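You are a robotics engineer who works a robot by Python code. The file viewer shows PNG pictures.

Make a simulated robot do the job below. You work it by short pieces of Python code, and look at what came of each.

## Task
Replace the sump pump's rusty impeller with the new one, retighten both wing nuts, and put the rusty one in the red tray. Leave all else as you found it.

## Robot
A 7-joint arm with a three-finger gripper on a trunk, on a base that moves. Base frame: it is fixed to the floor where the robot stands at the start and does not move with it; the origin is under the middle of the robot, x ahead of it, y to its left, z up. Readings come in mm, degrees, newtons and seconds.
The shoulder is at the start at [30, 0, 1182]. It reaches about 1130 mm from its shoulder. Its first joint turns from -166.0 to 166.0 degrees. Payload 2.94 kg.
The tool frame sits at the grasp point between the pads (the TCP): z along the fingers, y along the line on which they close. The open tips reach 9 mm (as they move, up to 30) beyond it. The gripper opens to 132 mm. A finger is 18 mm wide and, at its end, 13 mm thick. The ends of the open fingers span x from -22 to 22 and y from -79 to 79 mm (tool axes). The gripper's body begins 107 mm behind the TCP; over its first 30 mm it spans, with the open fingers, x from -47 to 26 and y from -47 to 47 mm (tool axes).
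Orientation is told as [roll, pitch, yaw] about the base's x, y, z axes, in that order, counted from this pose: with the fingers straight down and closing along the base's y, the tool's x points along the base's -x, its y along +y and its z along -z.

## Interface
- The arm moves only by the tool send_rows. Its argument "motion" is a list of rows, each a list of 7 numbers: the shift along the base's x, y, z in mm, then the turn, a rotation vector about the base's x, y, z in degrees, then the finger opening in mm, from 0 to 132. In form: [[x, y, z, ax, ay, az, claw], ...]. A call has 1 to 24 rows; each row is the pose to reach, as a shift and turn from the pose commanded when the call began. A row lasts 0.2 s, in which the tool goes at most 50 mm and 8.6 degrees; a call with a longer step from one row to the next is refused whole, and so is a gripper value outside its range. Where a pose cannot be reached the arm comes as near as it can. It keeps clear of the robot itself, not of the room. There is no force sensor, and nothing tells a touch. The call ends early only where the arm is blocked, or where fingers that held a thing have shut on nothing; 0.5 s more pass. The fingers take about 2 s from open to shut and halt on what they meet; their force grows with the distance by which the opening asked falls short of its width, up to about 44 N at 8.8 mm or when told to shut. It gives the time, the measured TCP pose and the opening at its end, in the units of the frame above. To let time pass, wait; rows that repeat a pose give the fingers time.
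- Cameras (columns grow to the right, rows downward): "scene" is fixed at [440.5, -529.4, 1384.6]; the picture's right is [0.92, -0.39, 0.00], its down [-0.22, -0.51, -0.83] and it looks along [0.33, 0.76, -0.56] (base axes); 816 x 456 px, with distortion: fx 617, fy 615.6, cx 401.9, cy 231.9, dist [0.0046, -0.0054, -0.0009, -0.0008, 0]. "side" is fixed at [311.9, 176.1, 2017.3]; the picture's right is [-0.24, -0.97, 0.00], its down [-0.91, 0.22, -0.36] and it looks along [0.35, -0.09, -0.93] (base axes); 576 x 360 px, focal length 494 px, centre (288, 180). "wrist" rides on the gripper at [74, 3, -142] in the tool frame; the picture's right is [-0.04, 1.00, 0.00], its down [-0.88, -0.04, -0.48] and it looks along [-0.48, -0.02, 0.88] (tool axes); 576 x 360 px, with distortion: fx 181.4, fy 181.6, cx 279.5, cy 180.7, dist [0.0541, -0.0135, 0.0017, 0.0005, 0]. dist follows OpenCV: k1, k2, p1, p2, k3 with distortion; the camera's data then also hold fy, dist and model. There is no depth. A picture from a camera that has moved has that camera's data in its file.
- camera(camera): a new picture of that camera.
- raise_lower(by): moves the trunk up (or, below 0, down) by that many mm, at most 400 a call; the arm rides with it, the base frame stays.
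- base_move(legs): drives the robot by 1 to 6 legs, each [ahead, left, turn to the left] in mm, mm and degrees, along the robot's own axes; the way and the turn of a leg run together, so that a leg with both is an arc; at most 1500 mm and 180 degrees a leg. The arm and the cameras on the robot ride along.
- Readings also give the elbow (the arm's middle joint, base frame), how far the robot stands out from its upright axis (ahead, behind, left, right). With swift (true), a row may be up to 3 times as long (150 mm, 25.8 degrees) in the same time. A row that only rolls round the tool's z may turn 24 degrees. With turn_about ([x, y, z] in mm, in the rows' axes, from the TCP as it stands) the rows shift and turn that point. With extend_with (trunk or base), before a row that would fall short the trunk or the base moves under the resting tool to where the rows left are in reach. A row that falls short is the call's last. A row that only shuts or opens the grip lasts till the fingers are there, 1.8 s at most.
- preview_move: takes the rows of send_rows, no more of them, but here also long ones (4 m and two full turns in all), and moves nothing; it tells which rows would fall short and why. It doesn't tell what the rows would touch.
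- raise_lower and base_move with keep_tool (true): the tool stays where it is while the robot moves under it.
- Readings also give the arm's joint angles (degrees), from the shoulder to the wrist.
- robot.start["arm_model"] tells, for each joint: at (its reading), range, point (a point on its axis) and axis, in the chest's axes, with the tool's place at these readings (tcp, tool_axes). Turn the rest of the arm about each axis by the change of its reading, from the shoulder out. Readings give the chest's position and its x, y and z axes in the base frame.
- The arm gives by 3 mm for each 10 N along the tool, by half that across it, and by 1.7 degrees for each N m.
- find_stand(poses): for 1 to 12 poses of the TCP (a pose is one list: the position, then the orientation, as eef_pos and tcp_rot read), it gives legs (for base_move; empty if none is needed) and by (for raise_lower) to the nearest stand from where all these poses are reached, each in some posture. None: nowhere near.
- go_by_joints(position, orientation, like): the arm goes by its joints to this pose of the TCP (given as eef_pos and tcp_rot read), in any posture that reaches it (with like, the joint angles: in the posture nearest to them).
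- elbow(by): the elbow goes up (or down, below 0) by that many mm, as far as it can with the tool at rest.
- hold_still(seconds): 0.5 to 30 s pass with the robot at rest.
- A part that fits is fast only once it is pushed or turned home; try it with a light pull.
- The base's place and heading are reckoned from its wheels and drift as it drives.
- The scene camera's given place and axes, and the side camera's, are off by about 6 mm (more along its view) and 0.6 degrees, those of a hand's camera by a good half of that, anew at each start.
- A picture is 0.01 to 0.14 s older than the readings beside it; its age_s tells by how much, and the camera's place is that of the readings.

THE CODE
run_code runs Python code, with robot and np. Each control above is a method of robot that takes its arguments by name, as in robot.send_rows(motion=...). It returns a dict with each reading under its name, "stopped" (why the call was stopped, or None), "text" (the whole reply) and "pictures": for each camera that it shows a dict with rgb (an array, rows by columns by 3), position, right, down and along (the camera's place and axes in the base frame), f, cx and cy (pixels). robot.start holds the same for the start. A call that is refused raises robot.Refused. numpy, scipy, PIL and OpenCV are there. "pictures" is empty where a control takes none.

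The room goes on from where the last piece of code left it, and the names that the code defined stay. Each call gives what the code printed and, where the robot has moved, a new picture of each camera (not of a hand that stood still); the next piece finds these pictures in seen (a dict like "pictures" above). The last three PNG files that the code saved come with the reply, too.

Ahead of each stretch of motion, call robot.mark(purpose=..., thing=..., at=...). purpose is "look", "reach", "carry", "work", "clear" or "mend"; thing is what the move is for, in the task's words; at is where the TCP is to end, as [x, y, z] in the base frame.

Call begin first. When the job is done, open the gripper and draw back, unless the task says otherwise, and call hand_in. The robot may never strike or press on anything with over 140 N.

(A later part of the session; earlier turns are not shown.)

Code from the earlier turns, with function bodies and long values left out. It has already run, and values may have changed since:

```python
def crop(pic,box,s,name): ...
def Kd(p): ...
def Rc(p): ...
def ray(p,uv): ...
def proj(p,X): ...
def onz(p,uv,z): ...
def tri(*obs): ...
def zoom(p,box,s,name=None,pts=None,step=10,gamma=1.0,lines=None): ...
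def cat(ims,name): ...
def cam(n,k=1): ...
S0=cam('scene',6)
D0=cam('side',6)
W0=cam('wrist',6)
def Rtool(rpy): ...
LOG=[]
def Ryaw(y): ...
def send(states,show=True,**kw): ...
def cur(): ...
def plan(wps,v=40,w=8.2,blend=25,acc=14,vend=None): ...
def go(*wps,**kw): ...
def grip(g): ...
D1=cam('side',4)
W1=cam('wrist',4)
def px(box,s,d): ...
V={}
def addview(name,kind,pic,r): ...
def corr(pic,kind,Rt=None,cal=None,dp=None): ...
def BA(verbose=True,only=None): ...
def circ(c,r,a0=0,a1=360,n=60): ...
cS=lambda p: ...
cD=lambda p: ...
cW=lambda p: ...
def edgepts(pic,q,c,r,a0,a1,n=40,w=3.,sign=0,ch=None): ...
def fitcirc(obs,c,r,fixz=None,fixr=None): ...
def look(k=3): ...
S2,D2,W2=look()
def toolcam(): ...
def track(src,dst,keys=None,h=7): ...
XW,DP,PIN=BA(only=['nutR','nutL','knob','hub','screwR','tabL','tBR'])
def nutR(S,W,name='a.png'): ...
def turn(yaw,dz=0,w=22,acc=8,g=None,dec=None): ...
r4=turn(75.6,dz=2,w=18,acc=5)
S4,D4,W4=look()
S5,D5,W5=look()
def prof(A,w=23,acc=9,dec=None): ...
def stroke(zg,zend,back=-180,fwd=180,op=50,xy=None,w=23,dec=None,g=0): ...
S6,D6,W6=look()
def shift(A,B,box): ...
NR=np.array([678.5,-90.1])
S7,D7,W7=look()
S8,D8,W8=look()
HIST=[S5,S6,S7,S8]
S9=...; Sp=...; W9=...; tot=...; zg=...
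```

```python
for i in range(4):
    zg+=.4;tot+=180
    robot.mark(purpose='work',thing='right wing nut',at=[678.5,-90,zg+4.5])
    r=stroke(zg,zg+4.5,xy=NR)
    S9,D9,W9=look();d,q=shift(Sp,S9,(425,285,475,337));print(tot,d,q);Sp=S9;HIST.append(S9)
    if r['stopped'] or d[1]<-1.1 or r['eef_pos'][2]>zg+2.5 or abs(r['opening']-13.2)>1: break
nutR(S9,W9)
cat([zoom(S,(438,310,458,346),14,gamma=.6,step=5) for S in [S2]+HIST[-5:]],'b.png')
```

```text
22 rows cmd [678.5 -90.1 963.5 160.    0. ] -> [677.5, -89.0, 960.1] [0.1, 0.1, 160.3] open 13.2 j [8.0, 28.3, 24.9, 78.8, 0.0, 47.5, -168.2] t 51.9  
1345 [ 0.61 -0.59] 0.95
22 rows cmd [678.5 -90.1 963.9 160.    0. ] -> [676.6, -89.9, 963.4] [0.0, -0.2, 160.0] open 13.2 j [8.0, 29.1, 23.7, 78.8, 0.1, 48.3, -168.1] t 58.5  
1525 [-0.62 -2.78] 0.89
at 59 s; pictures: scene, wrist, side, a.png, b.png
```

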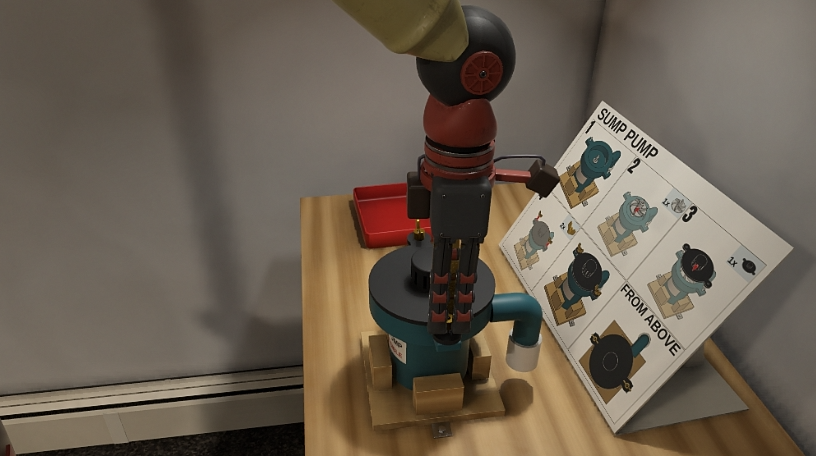

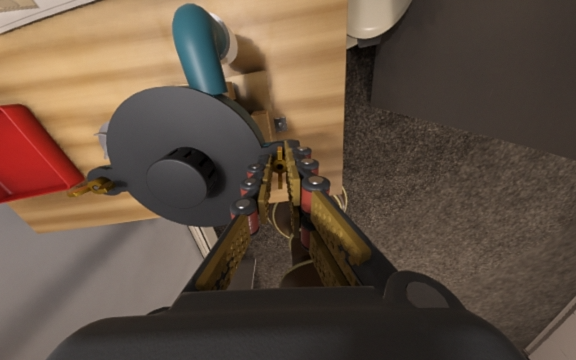

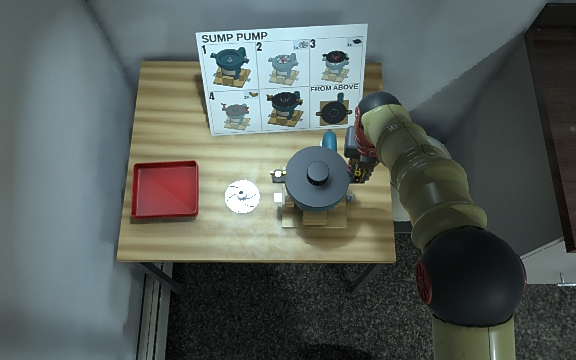

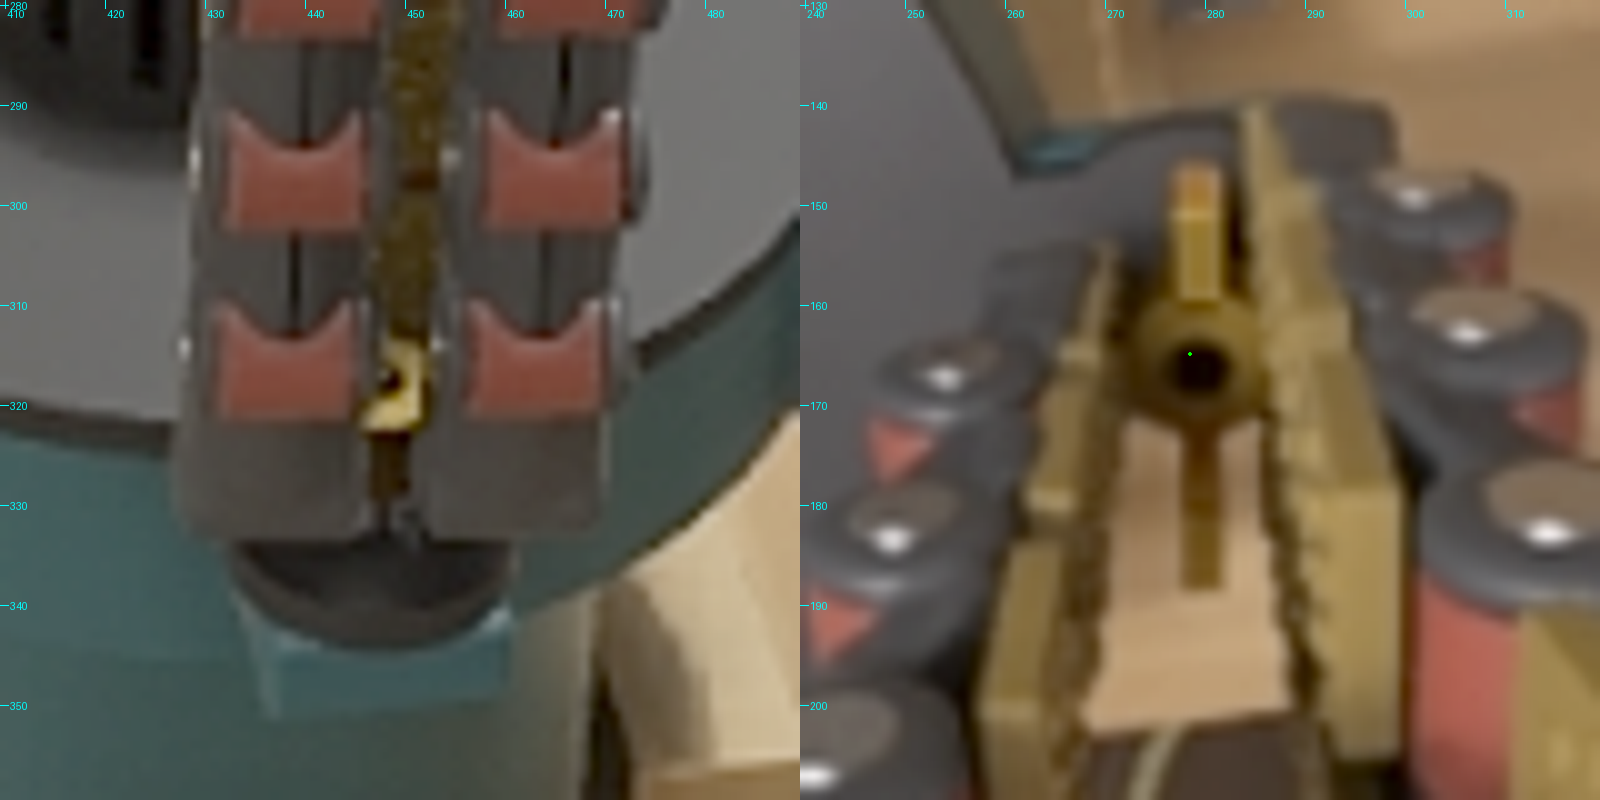

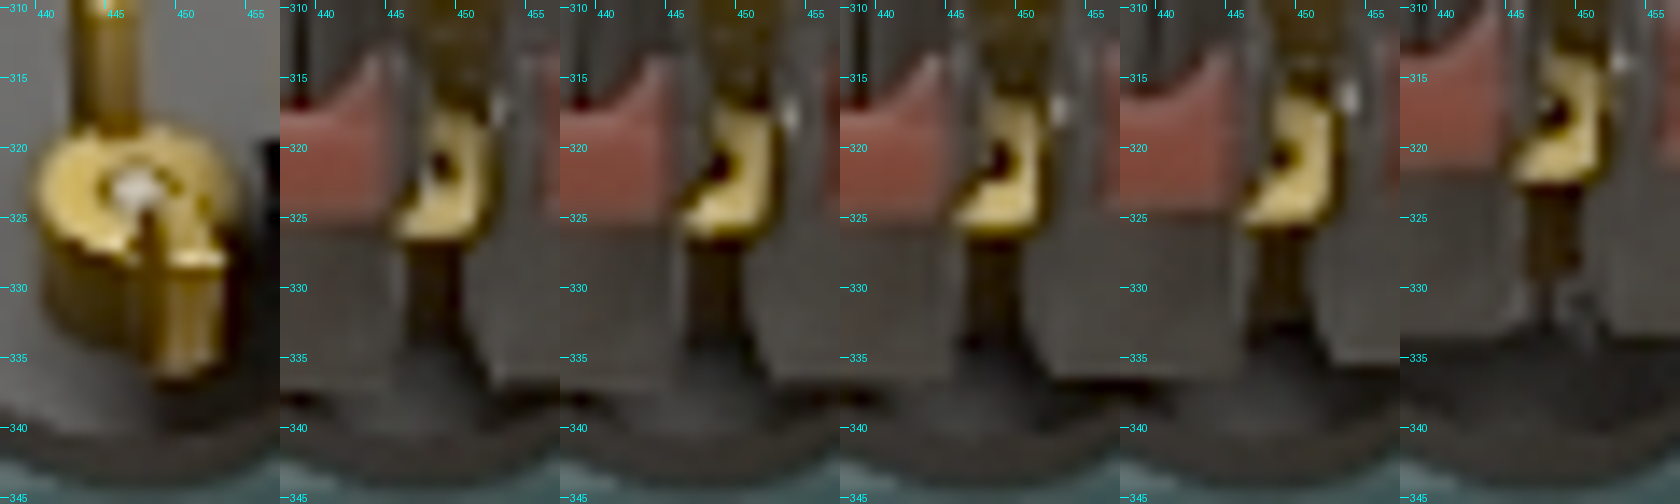

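```python
r9=r
addview('W4','W',W4,r4);addview('W9','W',W9,r9)
track('W1','W4');print(V['W4']['obs'].keys())
tFR=onz(cW(W0),(214,122),757.5);print(tFR)
def around(p,kind,X,h=14,s=12,gamma=.7,mark=True):
    u=proj(corr(p,kind),X)[0];b=(int(u[0])-h,int(u[1])-h,int(u[0])+h,int(u[1])+h)
    print(b[:2],u.round(1));return zoom(p,b,s,pts=[u] if mark else None,step=5,gamma=gamma)
cat([around(p,k,tFR) for p,k in[(W0,'W'),(W1,'W'),(W2,'W'),(W4,'W'),(D1,'D')]],'a.png')
cat([around(p,k,XW['screwR']) for p,k in[(W0,'W'),(W4,'W'),(W9,'W'),(S0,'S'),(D0,'D')]],'b.png')
cat([around(W9,'W',XW['tabL']),around(W4,'W',XW['nutL']),around(W9,'W',XW['nutL']),around(W4,'W',XW['sheetR'])],'c.png')
```

```text
dict_keys(['sqTL', 'sqTR', 'sqBR', 'sqBL', 'cross', 'midR', 'circ', 'nR', 'nL'])
[ 486.37 -160.76  757.5 ]
(199, 107) [214. 122.]
(189, 165) [203.4 179.9]
(188, 170) [202.5 184.7]
(379, 24) [393.9  38. ]
(381, 246) [395.2 260. ]
(240, 180) [254.1 194.7]
(266, 110) [280.7 124.9]
(266, 111) [280.2 125.2]
(427, 415) [441.4 429.3]
(335, 183) [349.3 197.4]
(23, 219) [ 37.5 233.5]
(273, 272) [287.1 287. ]
(81, 173) [ 95.3 187.8]
(138, 92) [152.7 106.3]
at 59 s; pictures: a.png, b.png, c.png
```

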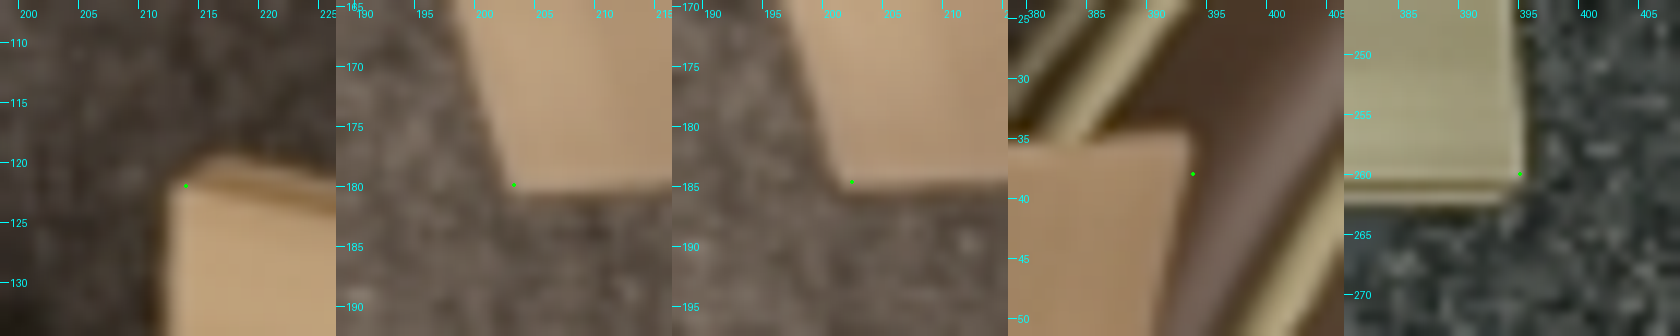

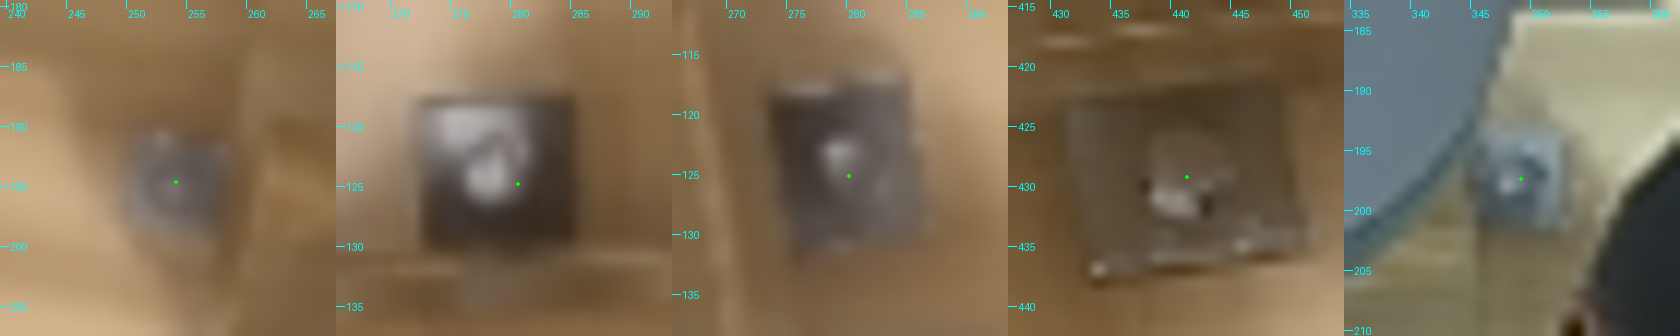

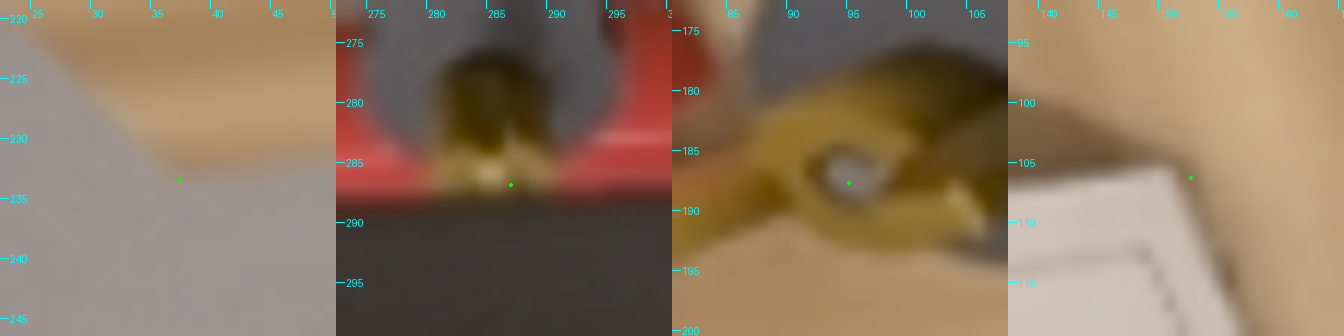

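```python
V['W0']['obs']['tFR']=(212.4,121.5);V['W1']['obs']['tFR']=(202.8,180.8);V['W2']['obs']['tFR']=(201.2,185.8);V['W4']['obs']['tFR']=(393.8,34.2);V['D0']['obs']['tFR']=(395.5,260.3)
V['W4']['obs'].update(screwR=(278.9,123.8),nutL=(285.4,286),sheetR=(151,105.4));V['W9']['obs'].update(screwR=(280.1,124.2),nutL=(95.8,187.1),tabL=(37,233.6))
XW,DP,PIN=BA(only=['nutR','nutL','knob','hub','screwR','tabL','tBR','tFR'])
TC=toolcam()
C=(XW['nutR']+XW['nutL'])/2;ang=np.degrees(np.arctan2(*(XW['nutL']-XW['nutR'])[1::-1]));print(C,ang,np.degrees(np.arctan2(*(XW['tabL']-XW['tFR'])[1::-1])))
ev=np.array([np.cos(np.radians(ang)),np.sin(np.radians(ang))]);eu=np.array([ev[1],-ev[0]])
UV=lambda u,v:C[:2]+u*eu+v*ev
toUV=lambda X:np.array([(X[:2]-C[:2])@eu,(X[:2]-C[:2])@ev])
for k in ['tabL','tFR','tBR','hub','sheetL','sheetR']: print(k,toUV(XW[k]))
for u in [(133,163),(197,159.5),(197.5,215),(130.5,217)]: print('tray',toUV(onz(cD(D0),u,790)))
print(tri((cD(D0),(197,214.5)),(cS(S0),(365.5,233.5))),tri((cD(D0),(196.5,160.5)),(cS(S0),(446.5,224))))
for u in [(224.5,196),(259.5,196),(242,179.5),(242,212.5)]: print('imp',toUV(onz(cD(D0),u,760)))
print('nut in tool',onz(TC,(279.2,166.2),21))
```

```text
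S0 rms 0.12 {}
S0 pad [[-0.2, -0.1], [0.1, -0.5]]
D0 rms 0.19 {}
W0 rms 0.21 {}
W0 pad [[-0.4, -0.2], [-0.3, -0.3], [-0.0, -0.1], [-0.2, -0.2], [-0.4, -0.1], [-0.0, -0.0]]
W1 rms 0.15 {}
W1 tool [[0.2, -0.6], [0.5, -0.0], [0.1, 0.8], [-0.2, -0.5], [-0.1, -0.3], [0.0, 0.3]]
W1 pad [[-0.4, 0.1], [-0.2, 0.2], [-0.2, -0.1]]
S1 tool [[0.1, 0.2], [-0.1, -0.3], [-0.1, -0.3], [0.3, 1.5], [0.7, -0.6], [0.1, -0.7]]
S1 pad [[-0.3, -0.3], [-0.2, -0.0], [-0.1, 0.3]]
W2 rms 0.21 {}
S2 tool [[-0.3, 0.2], [-0.5, 0.1], [-0.2, 0.2], [-0.1, 0.0]]
W4 rms 0.18 {}
W9 rms 0.11 {}
{'S': array([ -2.88,  -1.34, -15.89,  -0.26,   0.21,   0.59]), 'D': array([ 2.46,  1.83, -3.34,  0.36, -0.32,  0.05]), 'W': array([-0.45,  1.55,  9.59, -0.03, -0.34, -0.29])}
{'0': array([-0.02,  0.05, -0.15, -0.04,  0.09,  0.02]), '1': array([-0.07, -0.43, -0.08, -0.  , -0.01, -0.03]), '2': array([ 0.99, -0.38, -0.16, -0.02,  0.01,  0.04]), '4': array([-0.9 ,  0.63,  0.06,  0.07,  0.06, -0.03]), '9': array([ 0.14,  0.19,  0.31, -0.  ,  0.01, -0.02])}
[ 10.23  29.55   0.44  30.24 -25.39  30.73 -50.32   8.86  65.55   8.5   16.95  30.66]
[0.49 0.27 1.42 0.27 1.37 0.3  1.34 0.2  0.39 0.96 0.25 1.29]
hub [750.32 185.34 792.86] [1.46 1.11 2.39]
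knob [700.5   -0.32 953.78] [0.6  0.58 1.27]
nutL [723.51  90.35 934.  ] [0.59 0.74 1.26]
nutR [677.52 -90.79 935.02] [0.39 0.37 1.2 ]
screwR [677.14 -94.21 760.04] [0.48 0.47 1.58]
tBR [1065.96 -307.54  757.02] [2.48 1.83 2.63]
tFR [ 484.76 -163.2   758.04] [0.67 0.61 1.58]
tabL [660.81 533.18 757.97] [1.35 2.2  1.96]
[[  67.23    3.33 -134.08]
 [  68.53    2.35 -134.64]
 [  67.9     3.05 -135.46]]
[700.52  -0.22 934.51] 75.75088748119649 75.81192565075807
tabL [-169.77  507.22]
tFR [-169.   -211.07]
tBR [ 429.85 -207.91]
hub [  2.6  192.11]
sheetL [182.35 285.91]
sheetR [ 211.12 -134.76]
tray [ 84.04 484.37]
tray [ 95.41 313.4 ]
tray [-60.11 301.37]
tray [-66.54 473.58]
(array([719.01, 306.95, 795.1 ]), [2.5, 2.5]) (array([865.41, 281.34, 795.62]), [0.4, 0.4])
imp [  2.25 238.15]
imp [  2.86 144.17]
imp [ 49.9  192.93]
imp [-43.64 189.45]
nut in tool [-0.95  0.74 21.  ]
at 59 s; pictures: none, as the robot has not moved
```

```python
PR=UV(-128,-110)+[1.3,.3];print(PR)
robot.mark(purpose='carry',thing='right wing nut',at=[*PR,789])
wp=[[*NR,990,160,0],[*(PR*.9+NR*.1),965,120,0],[*PR,840,75.7,0],[*PR,789,75.7,0]]
try: r10=go(*wp,w=16,acc=9,vend=7,blend=40)
except robot.Refused as e:
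    print(e); r10=go(*wp,acc=9,vend=7,blend=40)
S10,D10,W10=look()
u=proj(cS(S10),[*PR,765])[0].astype(int);print(u)
cat([zoom(S10,(u[0]-40,376,u[0]+40,456),10,gamma=.6),zoom(W10,(240,130,320,210),10,gamma=.7,pts=proj(TC,[0,0,22]))],'a.png')
zoom(S10,(424,298,470,356),14,'b.png',gamma=.6)
```

```text
[550.68 -75.03]
row 4 steps farther than a row can; nothing moved
17 rows cmd [550.7 -75.  789.   75.7   0. ] -> [548.6, -74.8, 790.3] [0.0, 0.0, 75.8] open 13.2 j [8.3, 28.3, 38.4, 91.6, 0.1, 21.5, -84.2] t 62.4  
[340 447]
at 62 s; pictures: scene, wrist, side, a.png, b.png
```

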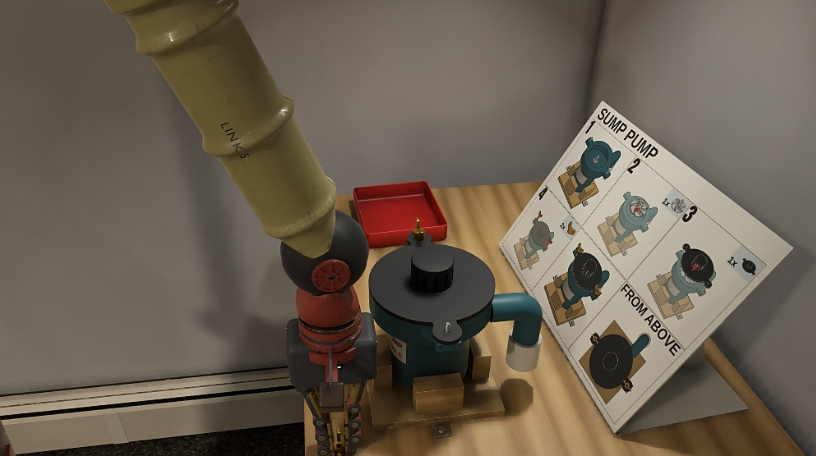

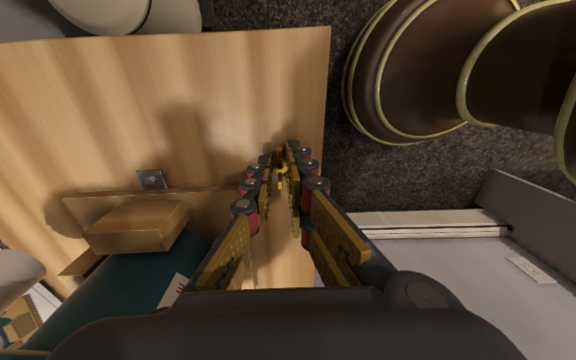

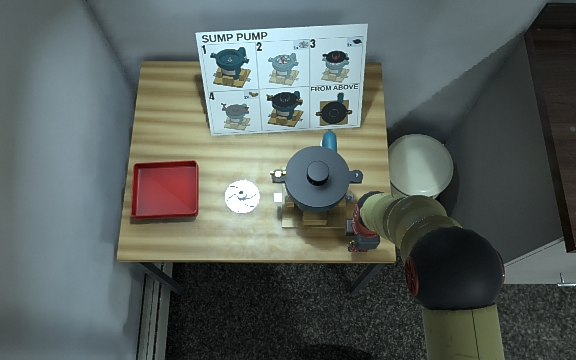

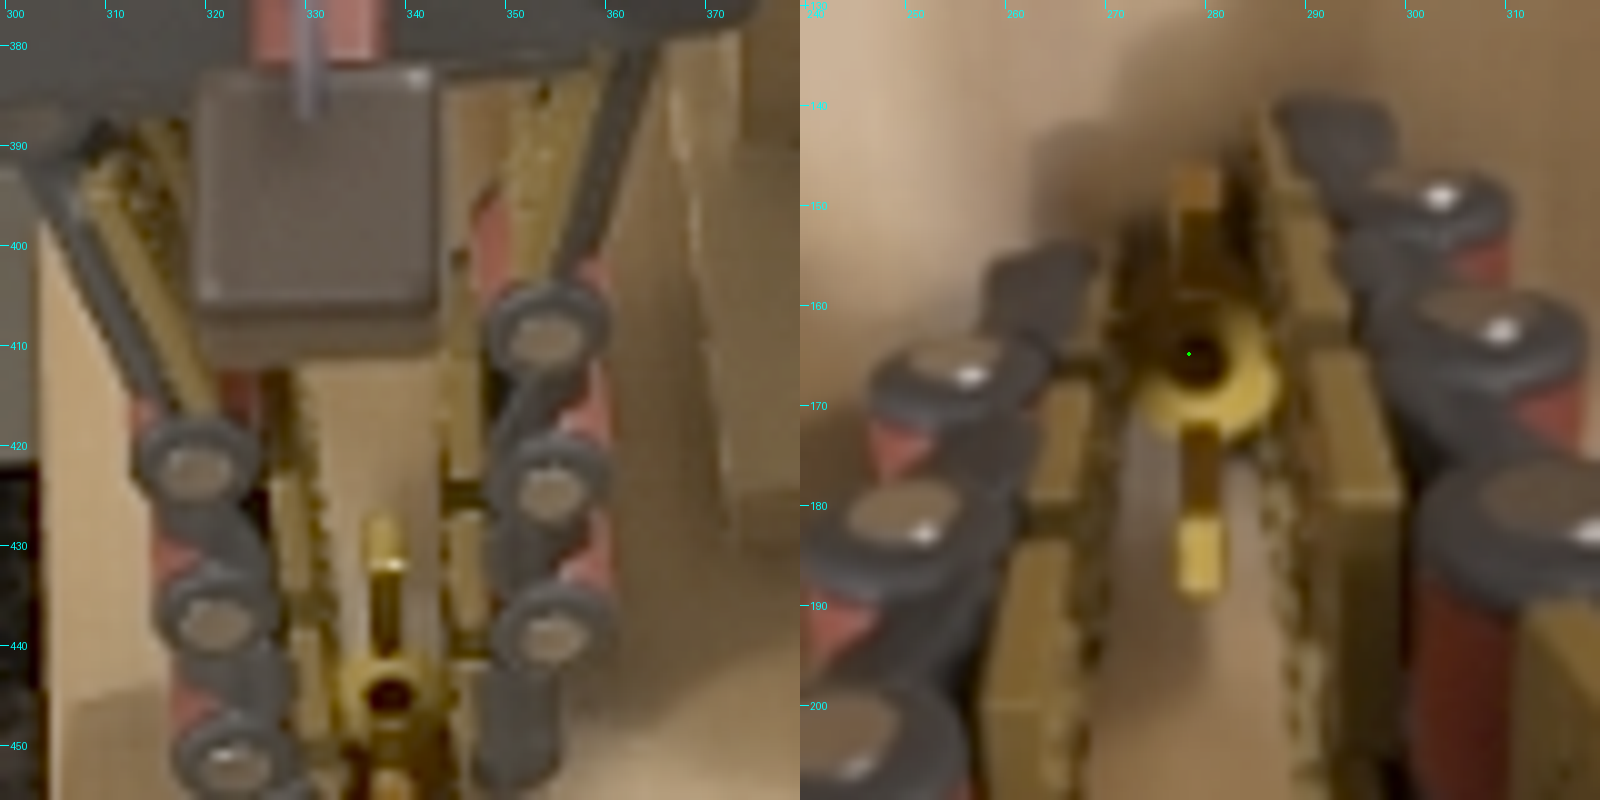

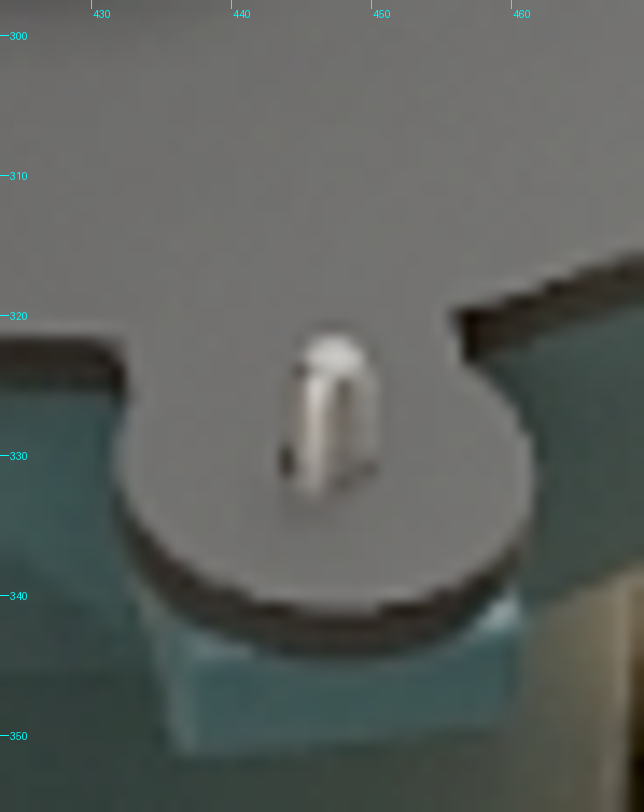

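```python
addview('W10','W',W10,r10)
cat([around(W10,'W',XW['tFR']),around(W10,'W',XW['screwR'],h=20)],'a.png')
Xn=tri((cS(S10),(338.4,445)),(cW(W10),(279.2,166.2)));print(Xn)
```

```text
(317, 11) [331.3  25.2]
(130, 160) [151.  180.9]
(array([547.92, -79.  , 775.74]), [0.2, 0.2])
at 62 s; pictures: a.png
```

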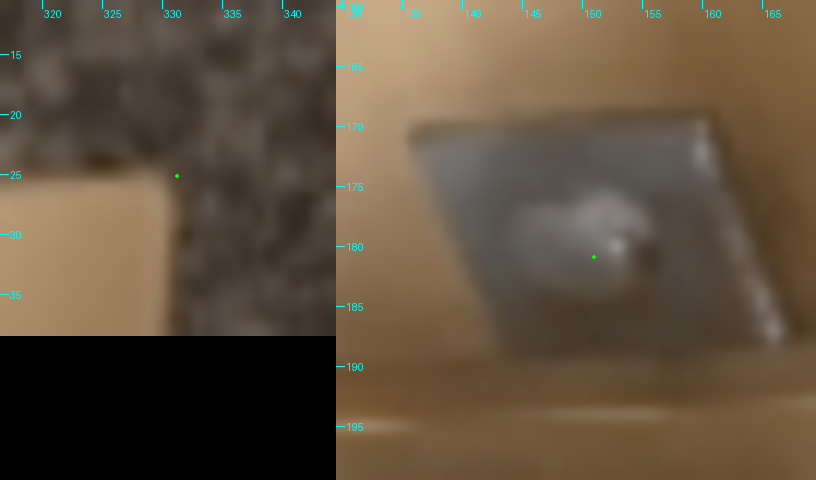

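```python
robot.mark(purpose='clear',thing='right wing nut',at=[*PR,825])
send([[*PR,789,75.7,34],[*PR,799,75.7,34],[*PR,820,75.7,34]])
Wn=cam('wrist');Sn=cam('scene');rn=LOG[-1]
NL=np.array([724.7,90.8])
robot.mark(purpose='reach',thing='left wing nut',at=[*NL,956.5])
# turn spread evenly over the way
S=plan([[*PR,975,75.7,34],[*UV(-90,0),1012,75.7,34],[*NL,1008,75.7,34],[*NL,956.5,75.7,34]],v=21.5,acc=10,vend=6,blend=40)
print(len(S))
n=min(len(S),24)-2
for i,s in enumerate(S): s[3]=75.7-180*min(1,(i+1)/n)
assert len(S)<=24 and 180/n<8.6
r11=send(S)
S11,D11,W11=look()
def nutL(S,W,name='a.png'): cat([zoom(S,(385,195,455,265),11,gamma=.6),zoom(W,(240,130,320,210),10,gamma=.7,pts=proj(TC,[0,0,22]))],name)
nutL(S11,W11)
cat([zoom(S11,(310,406,370,456),12,gamma=.6),zoom(Wn,(240,120,320,200),10,gamma=.7)],'b.png')
```

```text
3 rows cmd [550.7 -75.  820.   75.7  34. ] -> [549.7, -75.3, 821.3] [0.1, 0.1, 75.8] open 34.0 j [8.3, 25.1, 37.3, 93.2, 0.0, 24.1, -84.1] t 64.2  
24
24 rows cmd [ 724.7   90.8  956.5 -104.3   34. ] -> [725.1, 91.4, 958.3] [-0.3, 0.0, -104.3] open 34.0 j [-7.3, 35.6, 21.7, 70.1, 0.2, 52.5, 111.5] t 70.0
at 70 s; pictures: scene, wrist, side, a.png, b.png
```

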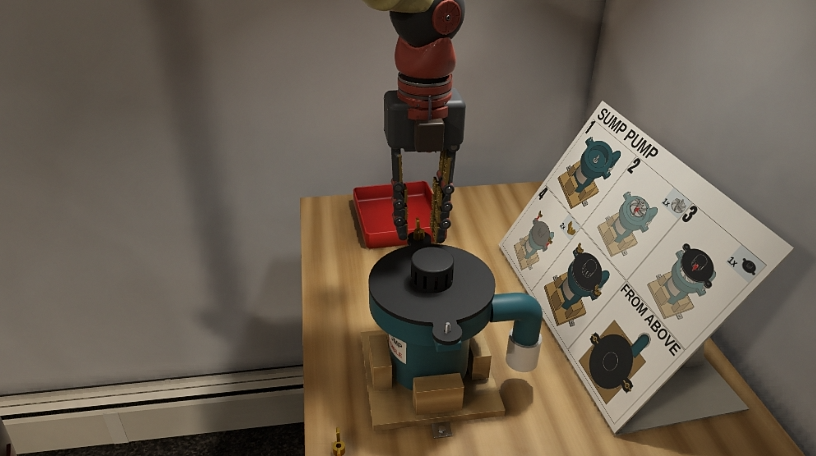

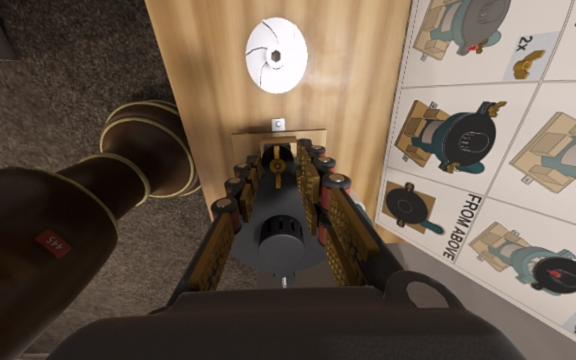

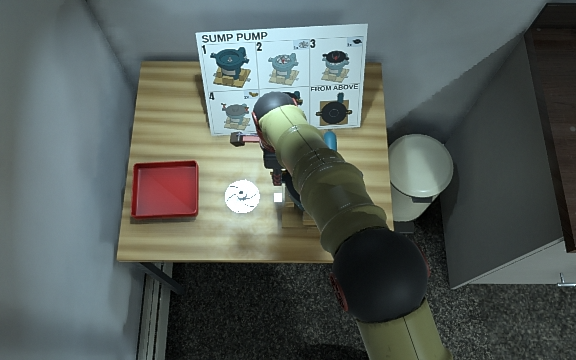

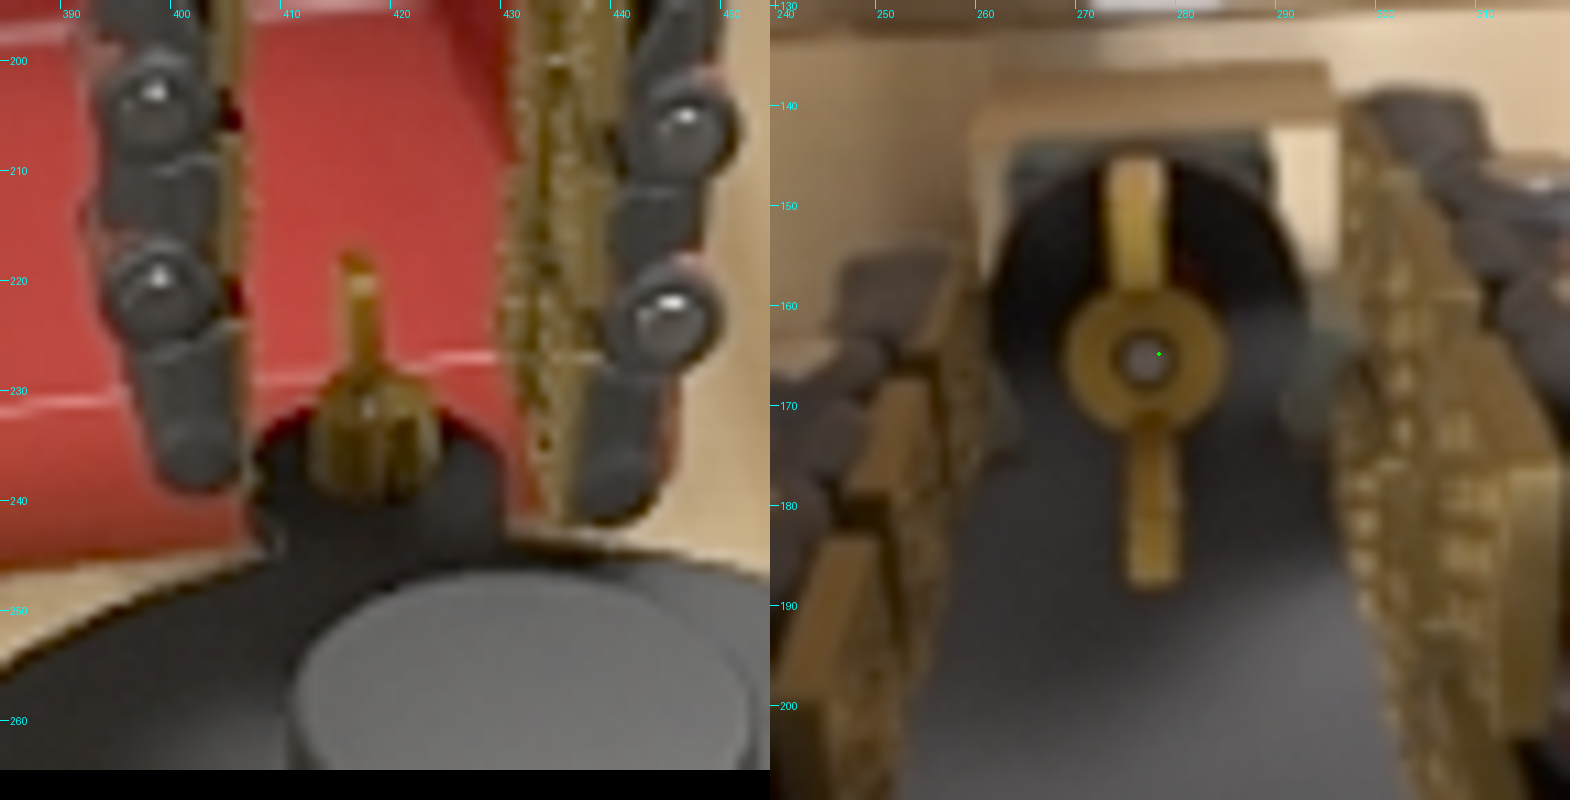

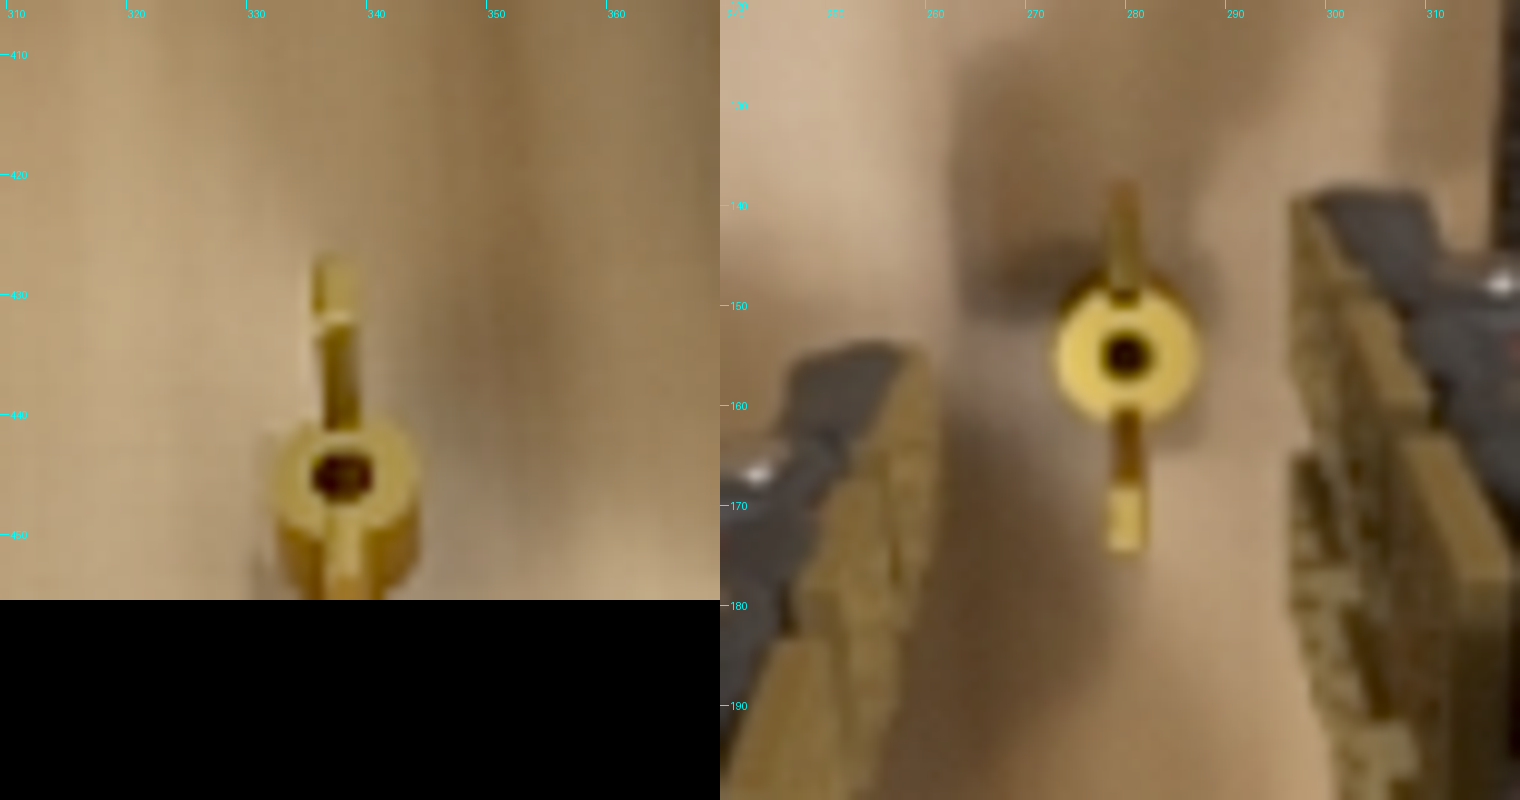

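```python
print(onz(TC,(277.1,165.3),23))
NL=np.array([723.4,90.4])
robot.mark(purpose='reach',thing='left wing nut',at=[*NL,956])
send([[*NL,956,-104.3,26],[*NL,956,-104.3,0]])
robot.mark(purpose='work',thing='left wing nut',at=[*NL,957])
r=turn(175,dz=1,w=20,acc=6)
S12,D12,W12=look();nutL(S12,W12)
zoom(W11,(236,10,320,100),12,'b.png',gamma=2)
```

```text
[-0.82 -1.23 23.  ]
2 rows cmd [ 723.4   90.4  956.  -104.3    0. ] -> [721.6, 89.9, 957.5] [-0.5, -0.2, -104.2] open 13.1 j [-7.3, 35.5, 21.9, 70.3, 0.2, 52.4, 111.6] t 71.3  
17 rows cmd [723.4  90.4 957.  175.    0. ] -> [721.3, 90.5, 956.8] [-0.1, -0.1, 175.1] open 13.1 j [-7.3, 34.7, 22.8, 70.3, 0.3, 51.7, -168.0] t 75.1
at 75 s; pictures: scene, wrist, side, a.png, b.png
```

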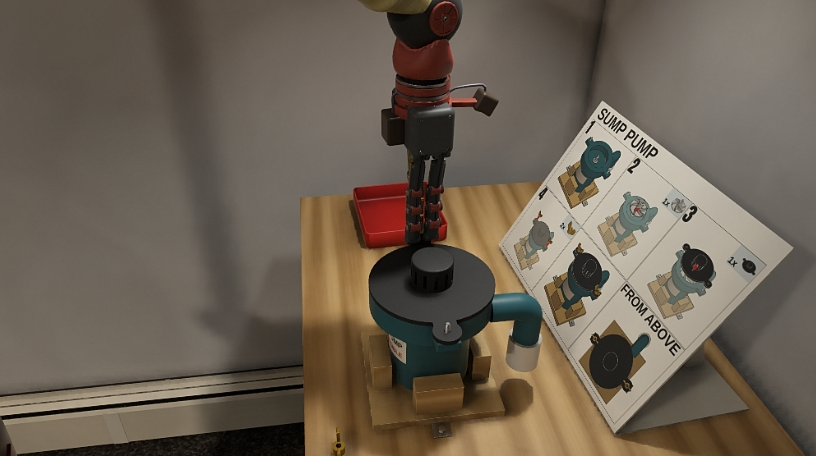

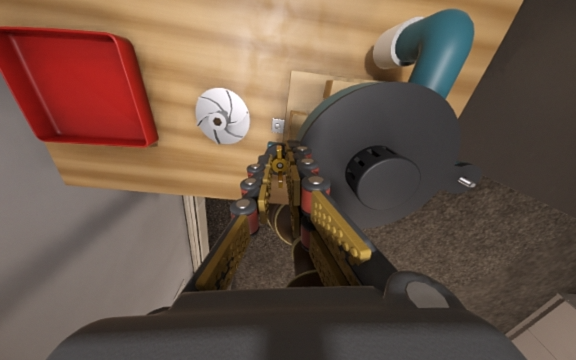

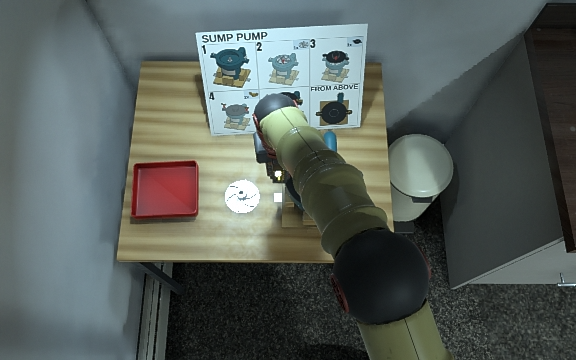

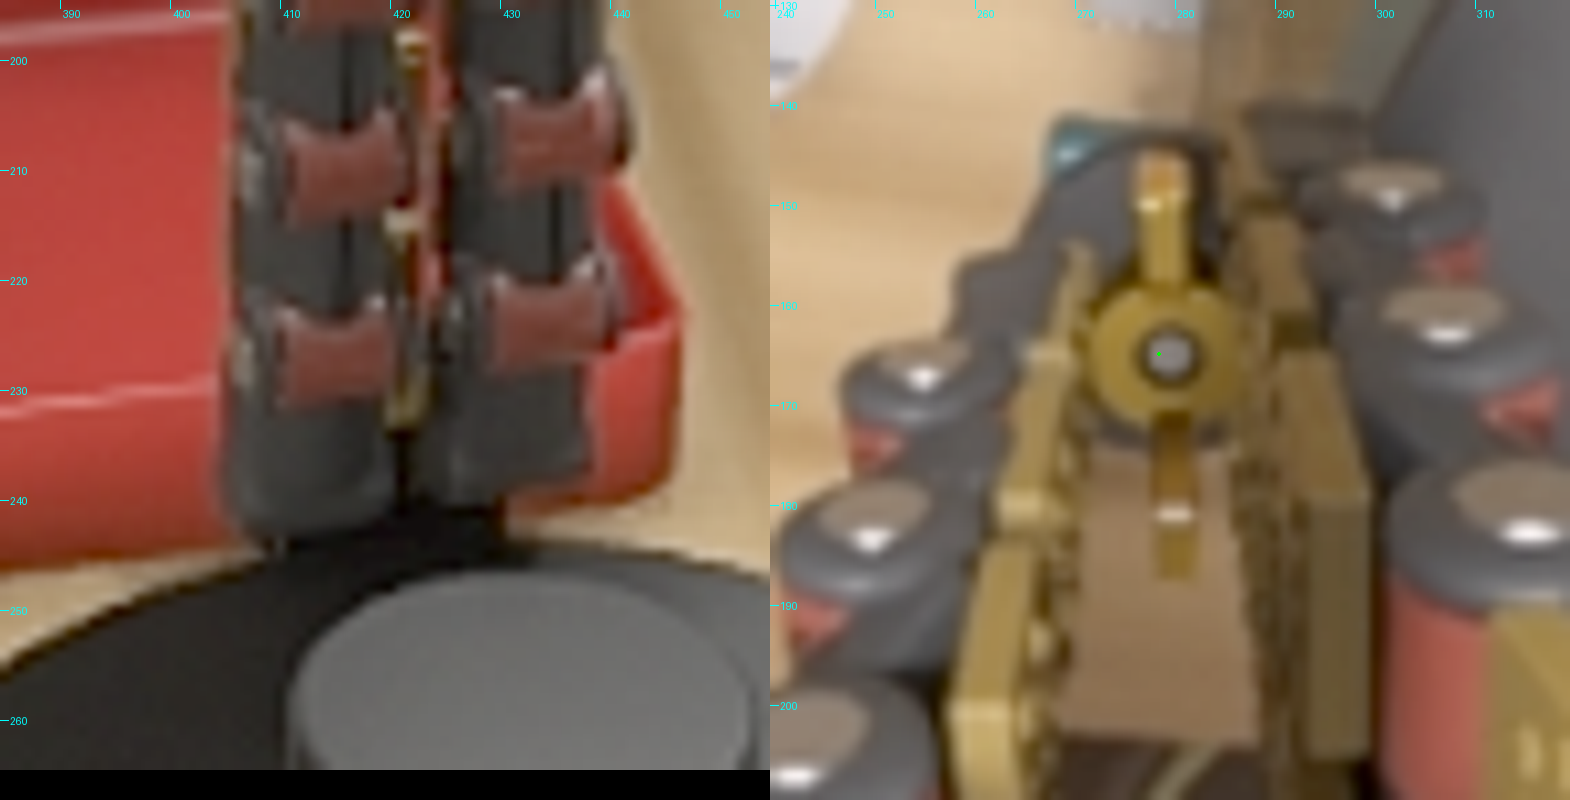

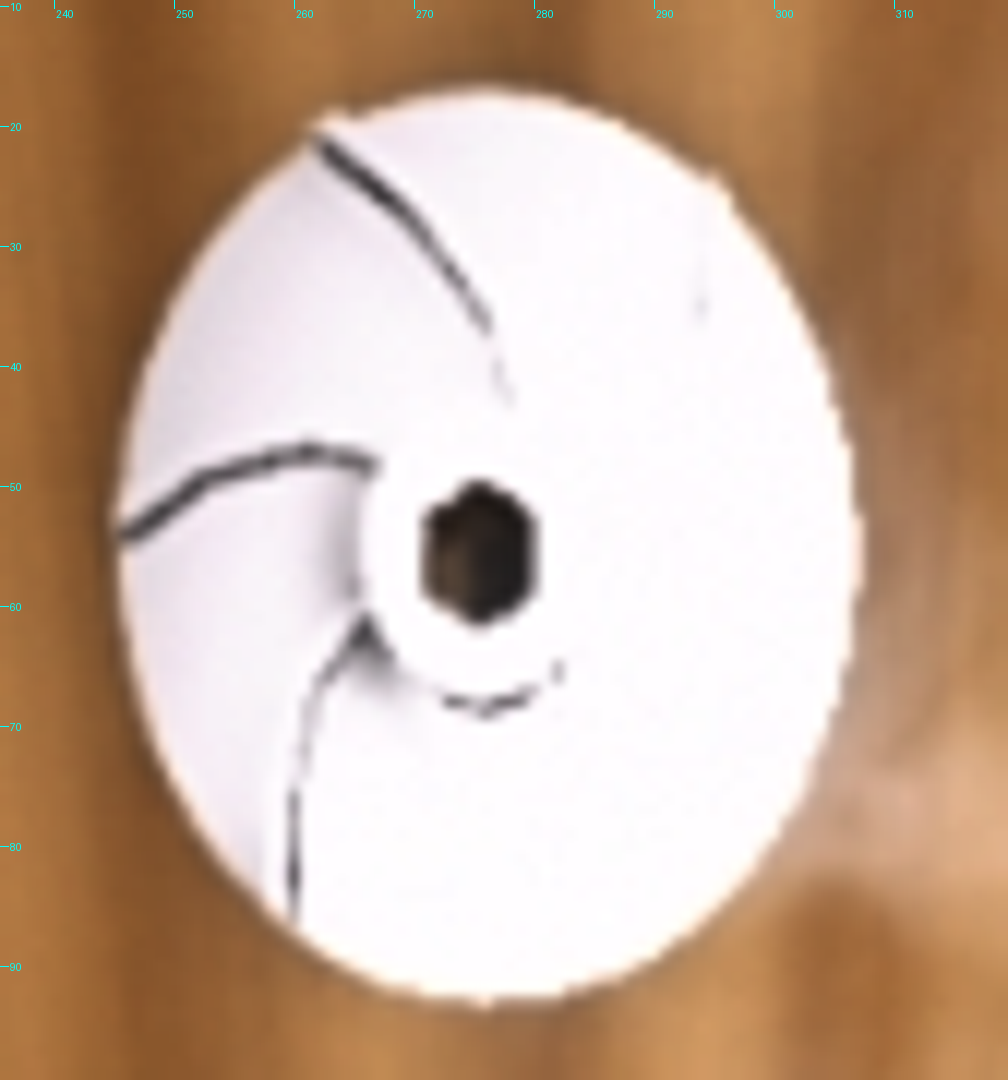

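```python
r12=r
zg=956.1;tot=279;Sp=S12;NL=np.array([723.7,90.4])
for i in range(7):
    zg+=.43;tot+=180;up=4.5 if i==6 else .8
    robot.mark(purpose='work',thing='left wing nut',at=[*NL,zg+up])
    r=stroke(zg,zg+up,xy=NL)
    S13,D13,W13=look();d,q=shift(Sp,S13,(400,195,445,238));print(tot,d,q,shift(W12,W13,(273,145,285,190)));Sp=S13
    if r['stopped'] or abs(r['opening']-13.2)>1: break
r13=r
nutL(S13,W13)
```

```text
22 rows cmd [723.7  90.4 957.3 175.    0. ] -> [722.3, 91.6, 957.4] [0.1, 0.2, 174.7] open 13.1 j [-7.4, 35.0, 22.1, 70.9, 0.0, 51.5, -167.3] t 81.9  
459 [ 0.23 -0.04] 0.97 (array([0.16, 0.9 ]), np.float64(0.97))
22 rows cmd [723.7  90.4 957.8 175.    0. ] -> [722.6, 91.6, 957.5] [0.1, 0.2, 175.1] open 13.1 j [-7.5, 35.4, 21.1, 71.6, -0.2, 51.4, -167.6] t 88.8  
639 [ 0.39 -0.17] 0.95 (array([0.48, 1.29]), np.float64(0.93))
22 rows cmd [723.7  90.4 958.2 175.    0. ] -> [723.0, 91.1, 956.3] [0.0, 0.1, 175.0] open 13.1 j [-7.4, 34.9, 22.1, 70.8, 0.1, 51.7, -167.8] t 95.8  
819 [-0.6  -0.49] 0.93 (array([0.39, 0.32]), np.float64(0.95))
22 rows cmd [723.7  90.4 958.6 175.    0. ] -> [723.3, 91.1, 956.2] [0.1, 0.0, 174.9] open 13.1 j [-7.4, 35.7, 20.6, 71.6, 0.0, 51.7, -167.6] t 102.8  
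999 [0.37 0.04] 0.96 (array([0.48, 0.8 ]), np.float64(0.92))
22 rows cmd [723.7  90.4 959.  175.    0. ] -> [723.2, 90.9, 959.6] [-0.1, 0.0, 175.2] open 13.1 j [-7.3, 35.0, 21.9, 70.8, 0.2, 51.8, -168.0] t 109.6  
1179 [-0.24 -0.38] 0.95 (array([0.4 , 0.34]), np.float64(0.92))
22 rows cmd [723.7  90.4 959.5 175.    0. ] -> [723.2, 90.9, 959.4] [0.1, 0.0, 175.0] open 13.1 j [-7.4, 34.7, 22.8, 70.1, 0.0, 52.2, -167.7] t 116.6  
1359 [-0.03  0.06] 0.99 (array([0.39, 0.58]), np.float64(0.9))
22 rows cmd [723.7  90.4 963.6 175.    0. ] -> [723.0, 90.3, 962.4] [-0.2, -0.1, 175.1] open 13.1 j [-7.3, 34.2, 23.2, 69.6, 0.3, 52.7, -167.9] t 123.4  
1539 [ 0.11 -2.66] 0.82 (array([0.45, 1.11]), np.float64(0.81))
at 123 s; pictures: scene, wrist, side, a.png
```

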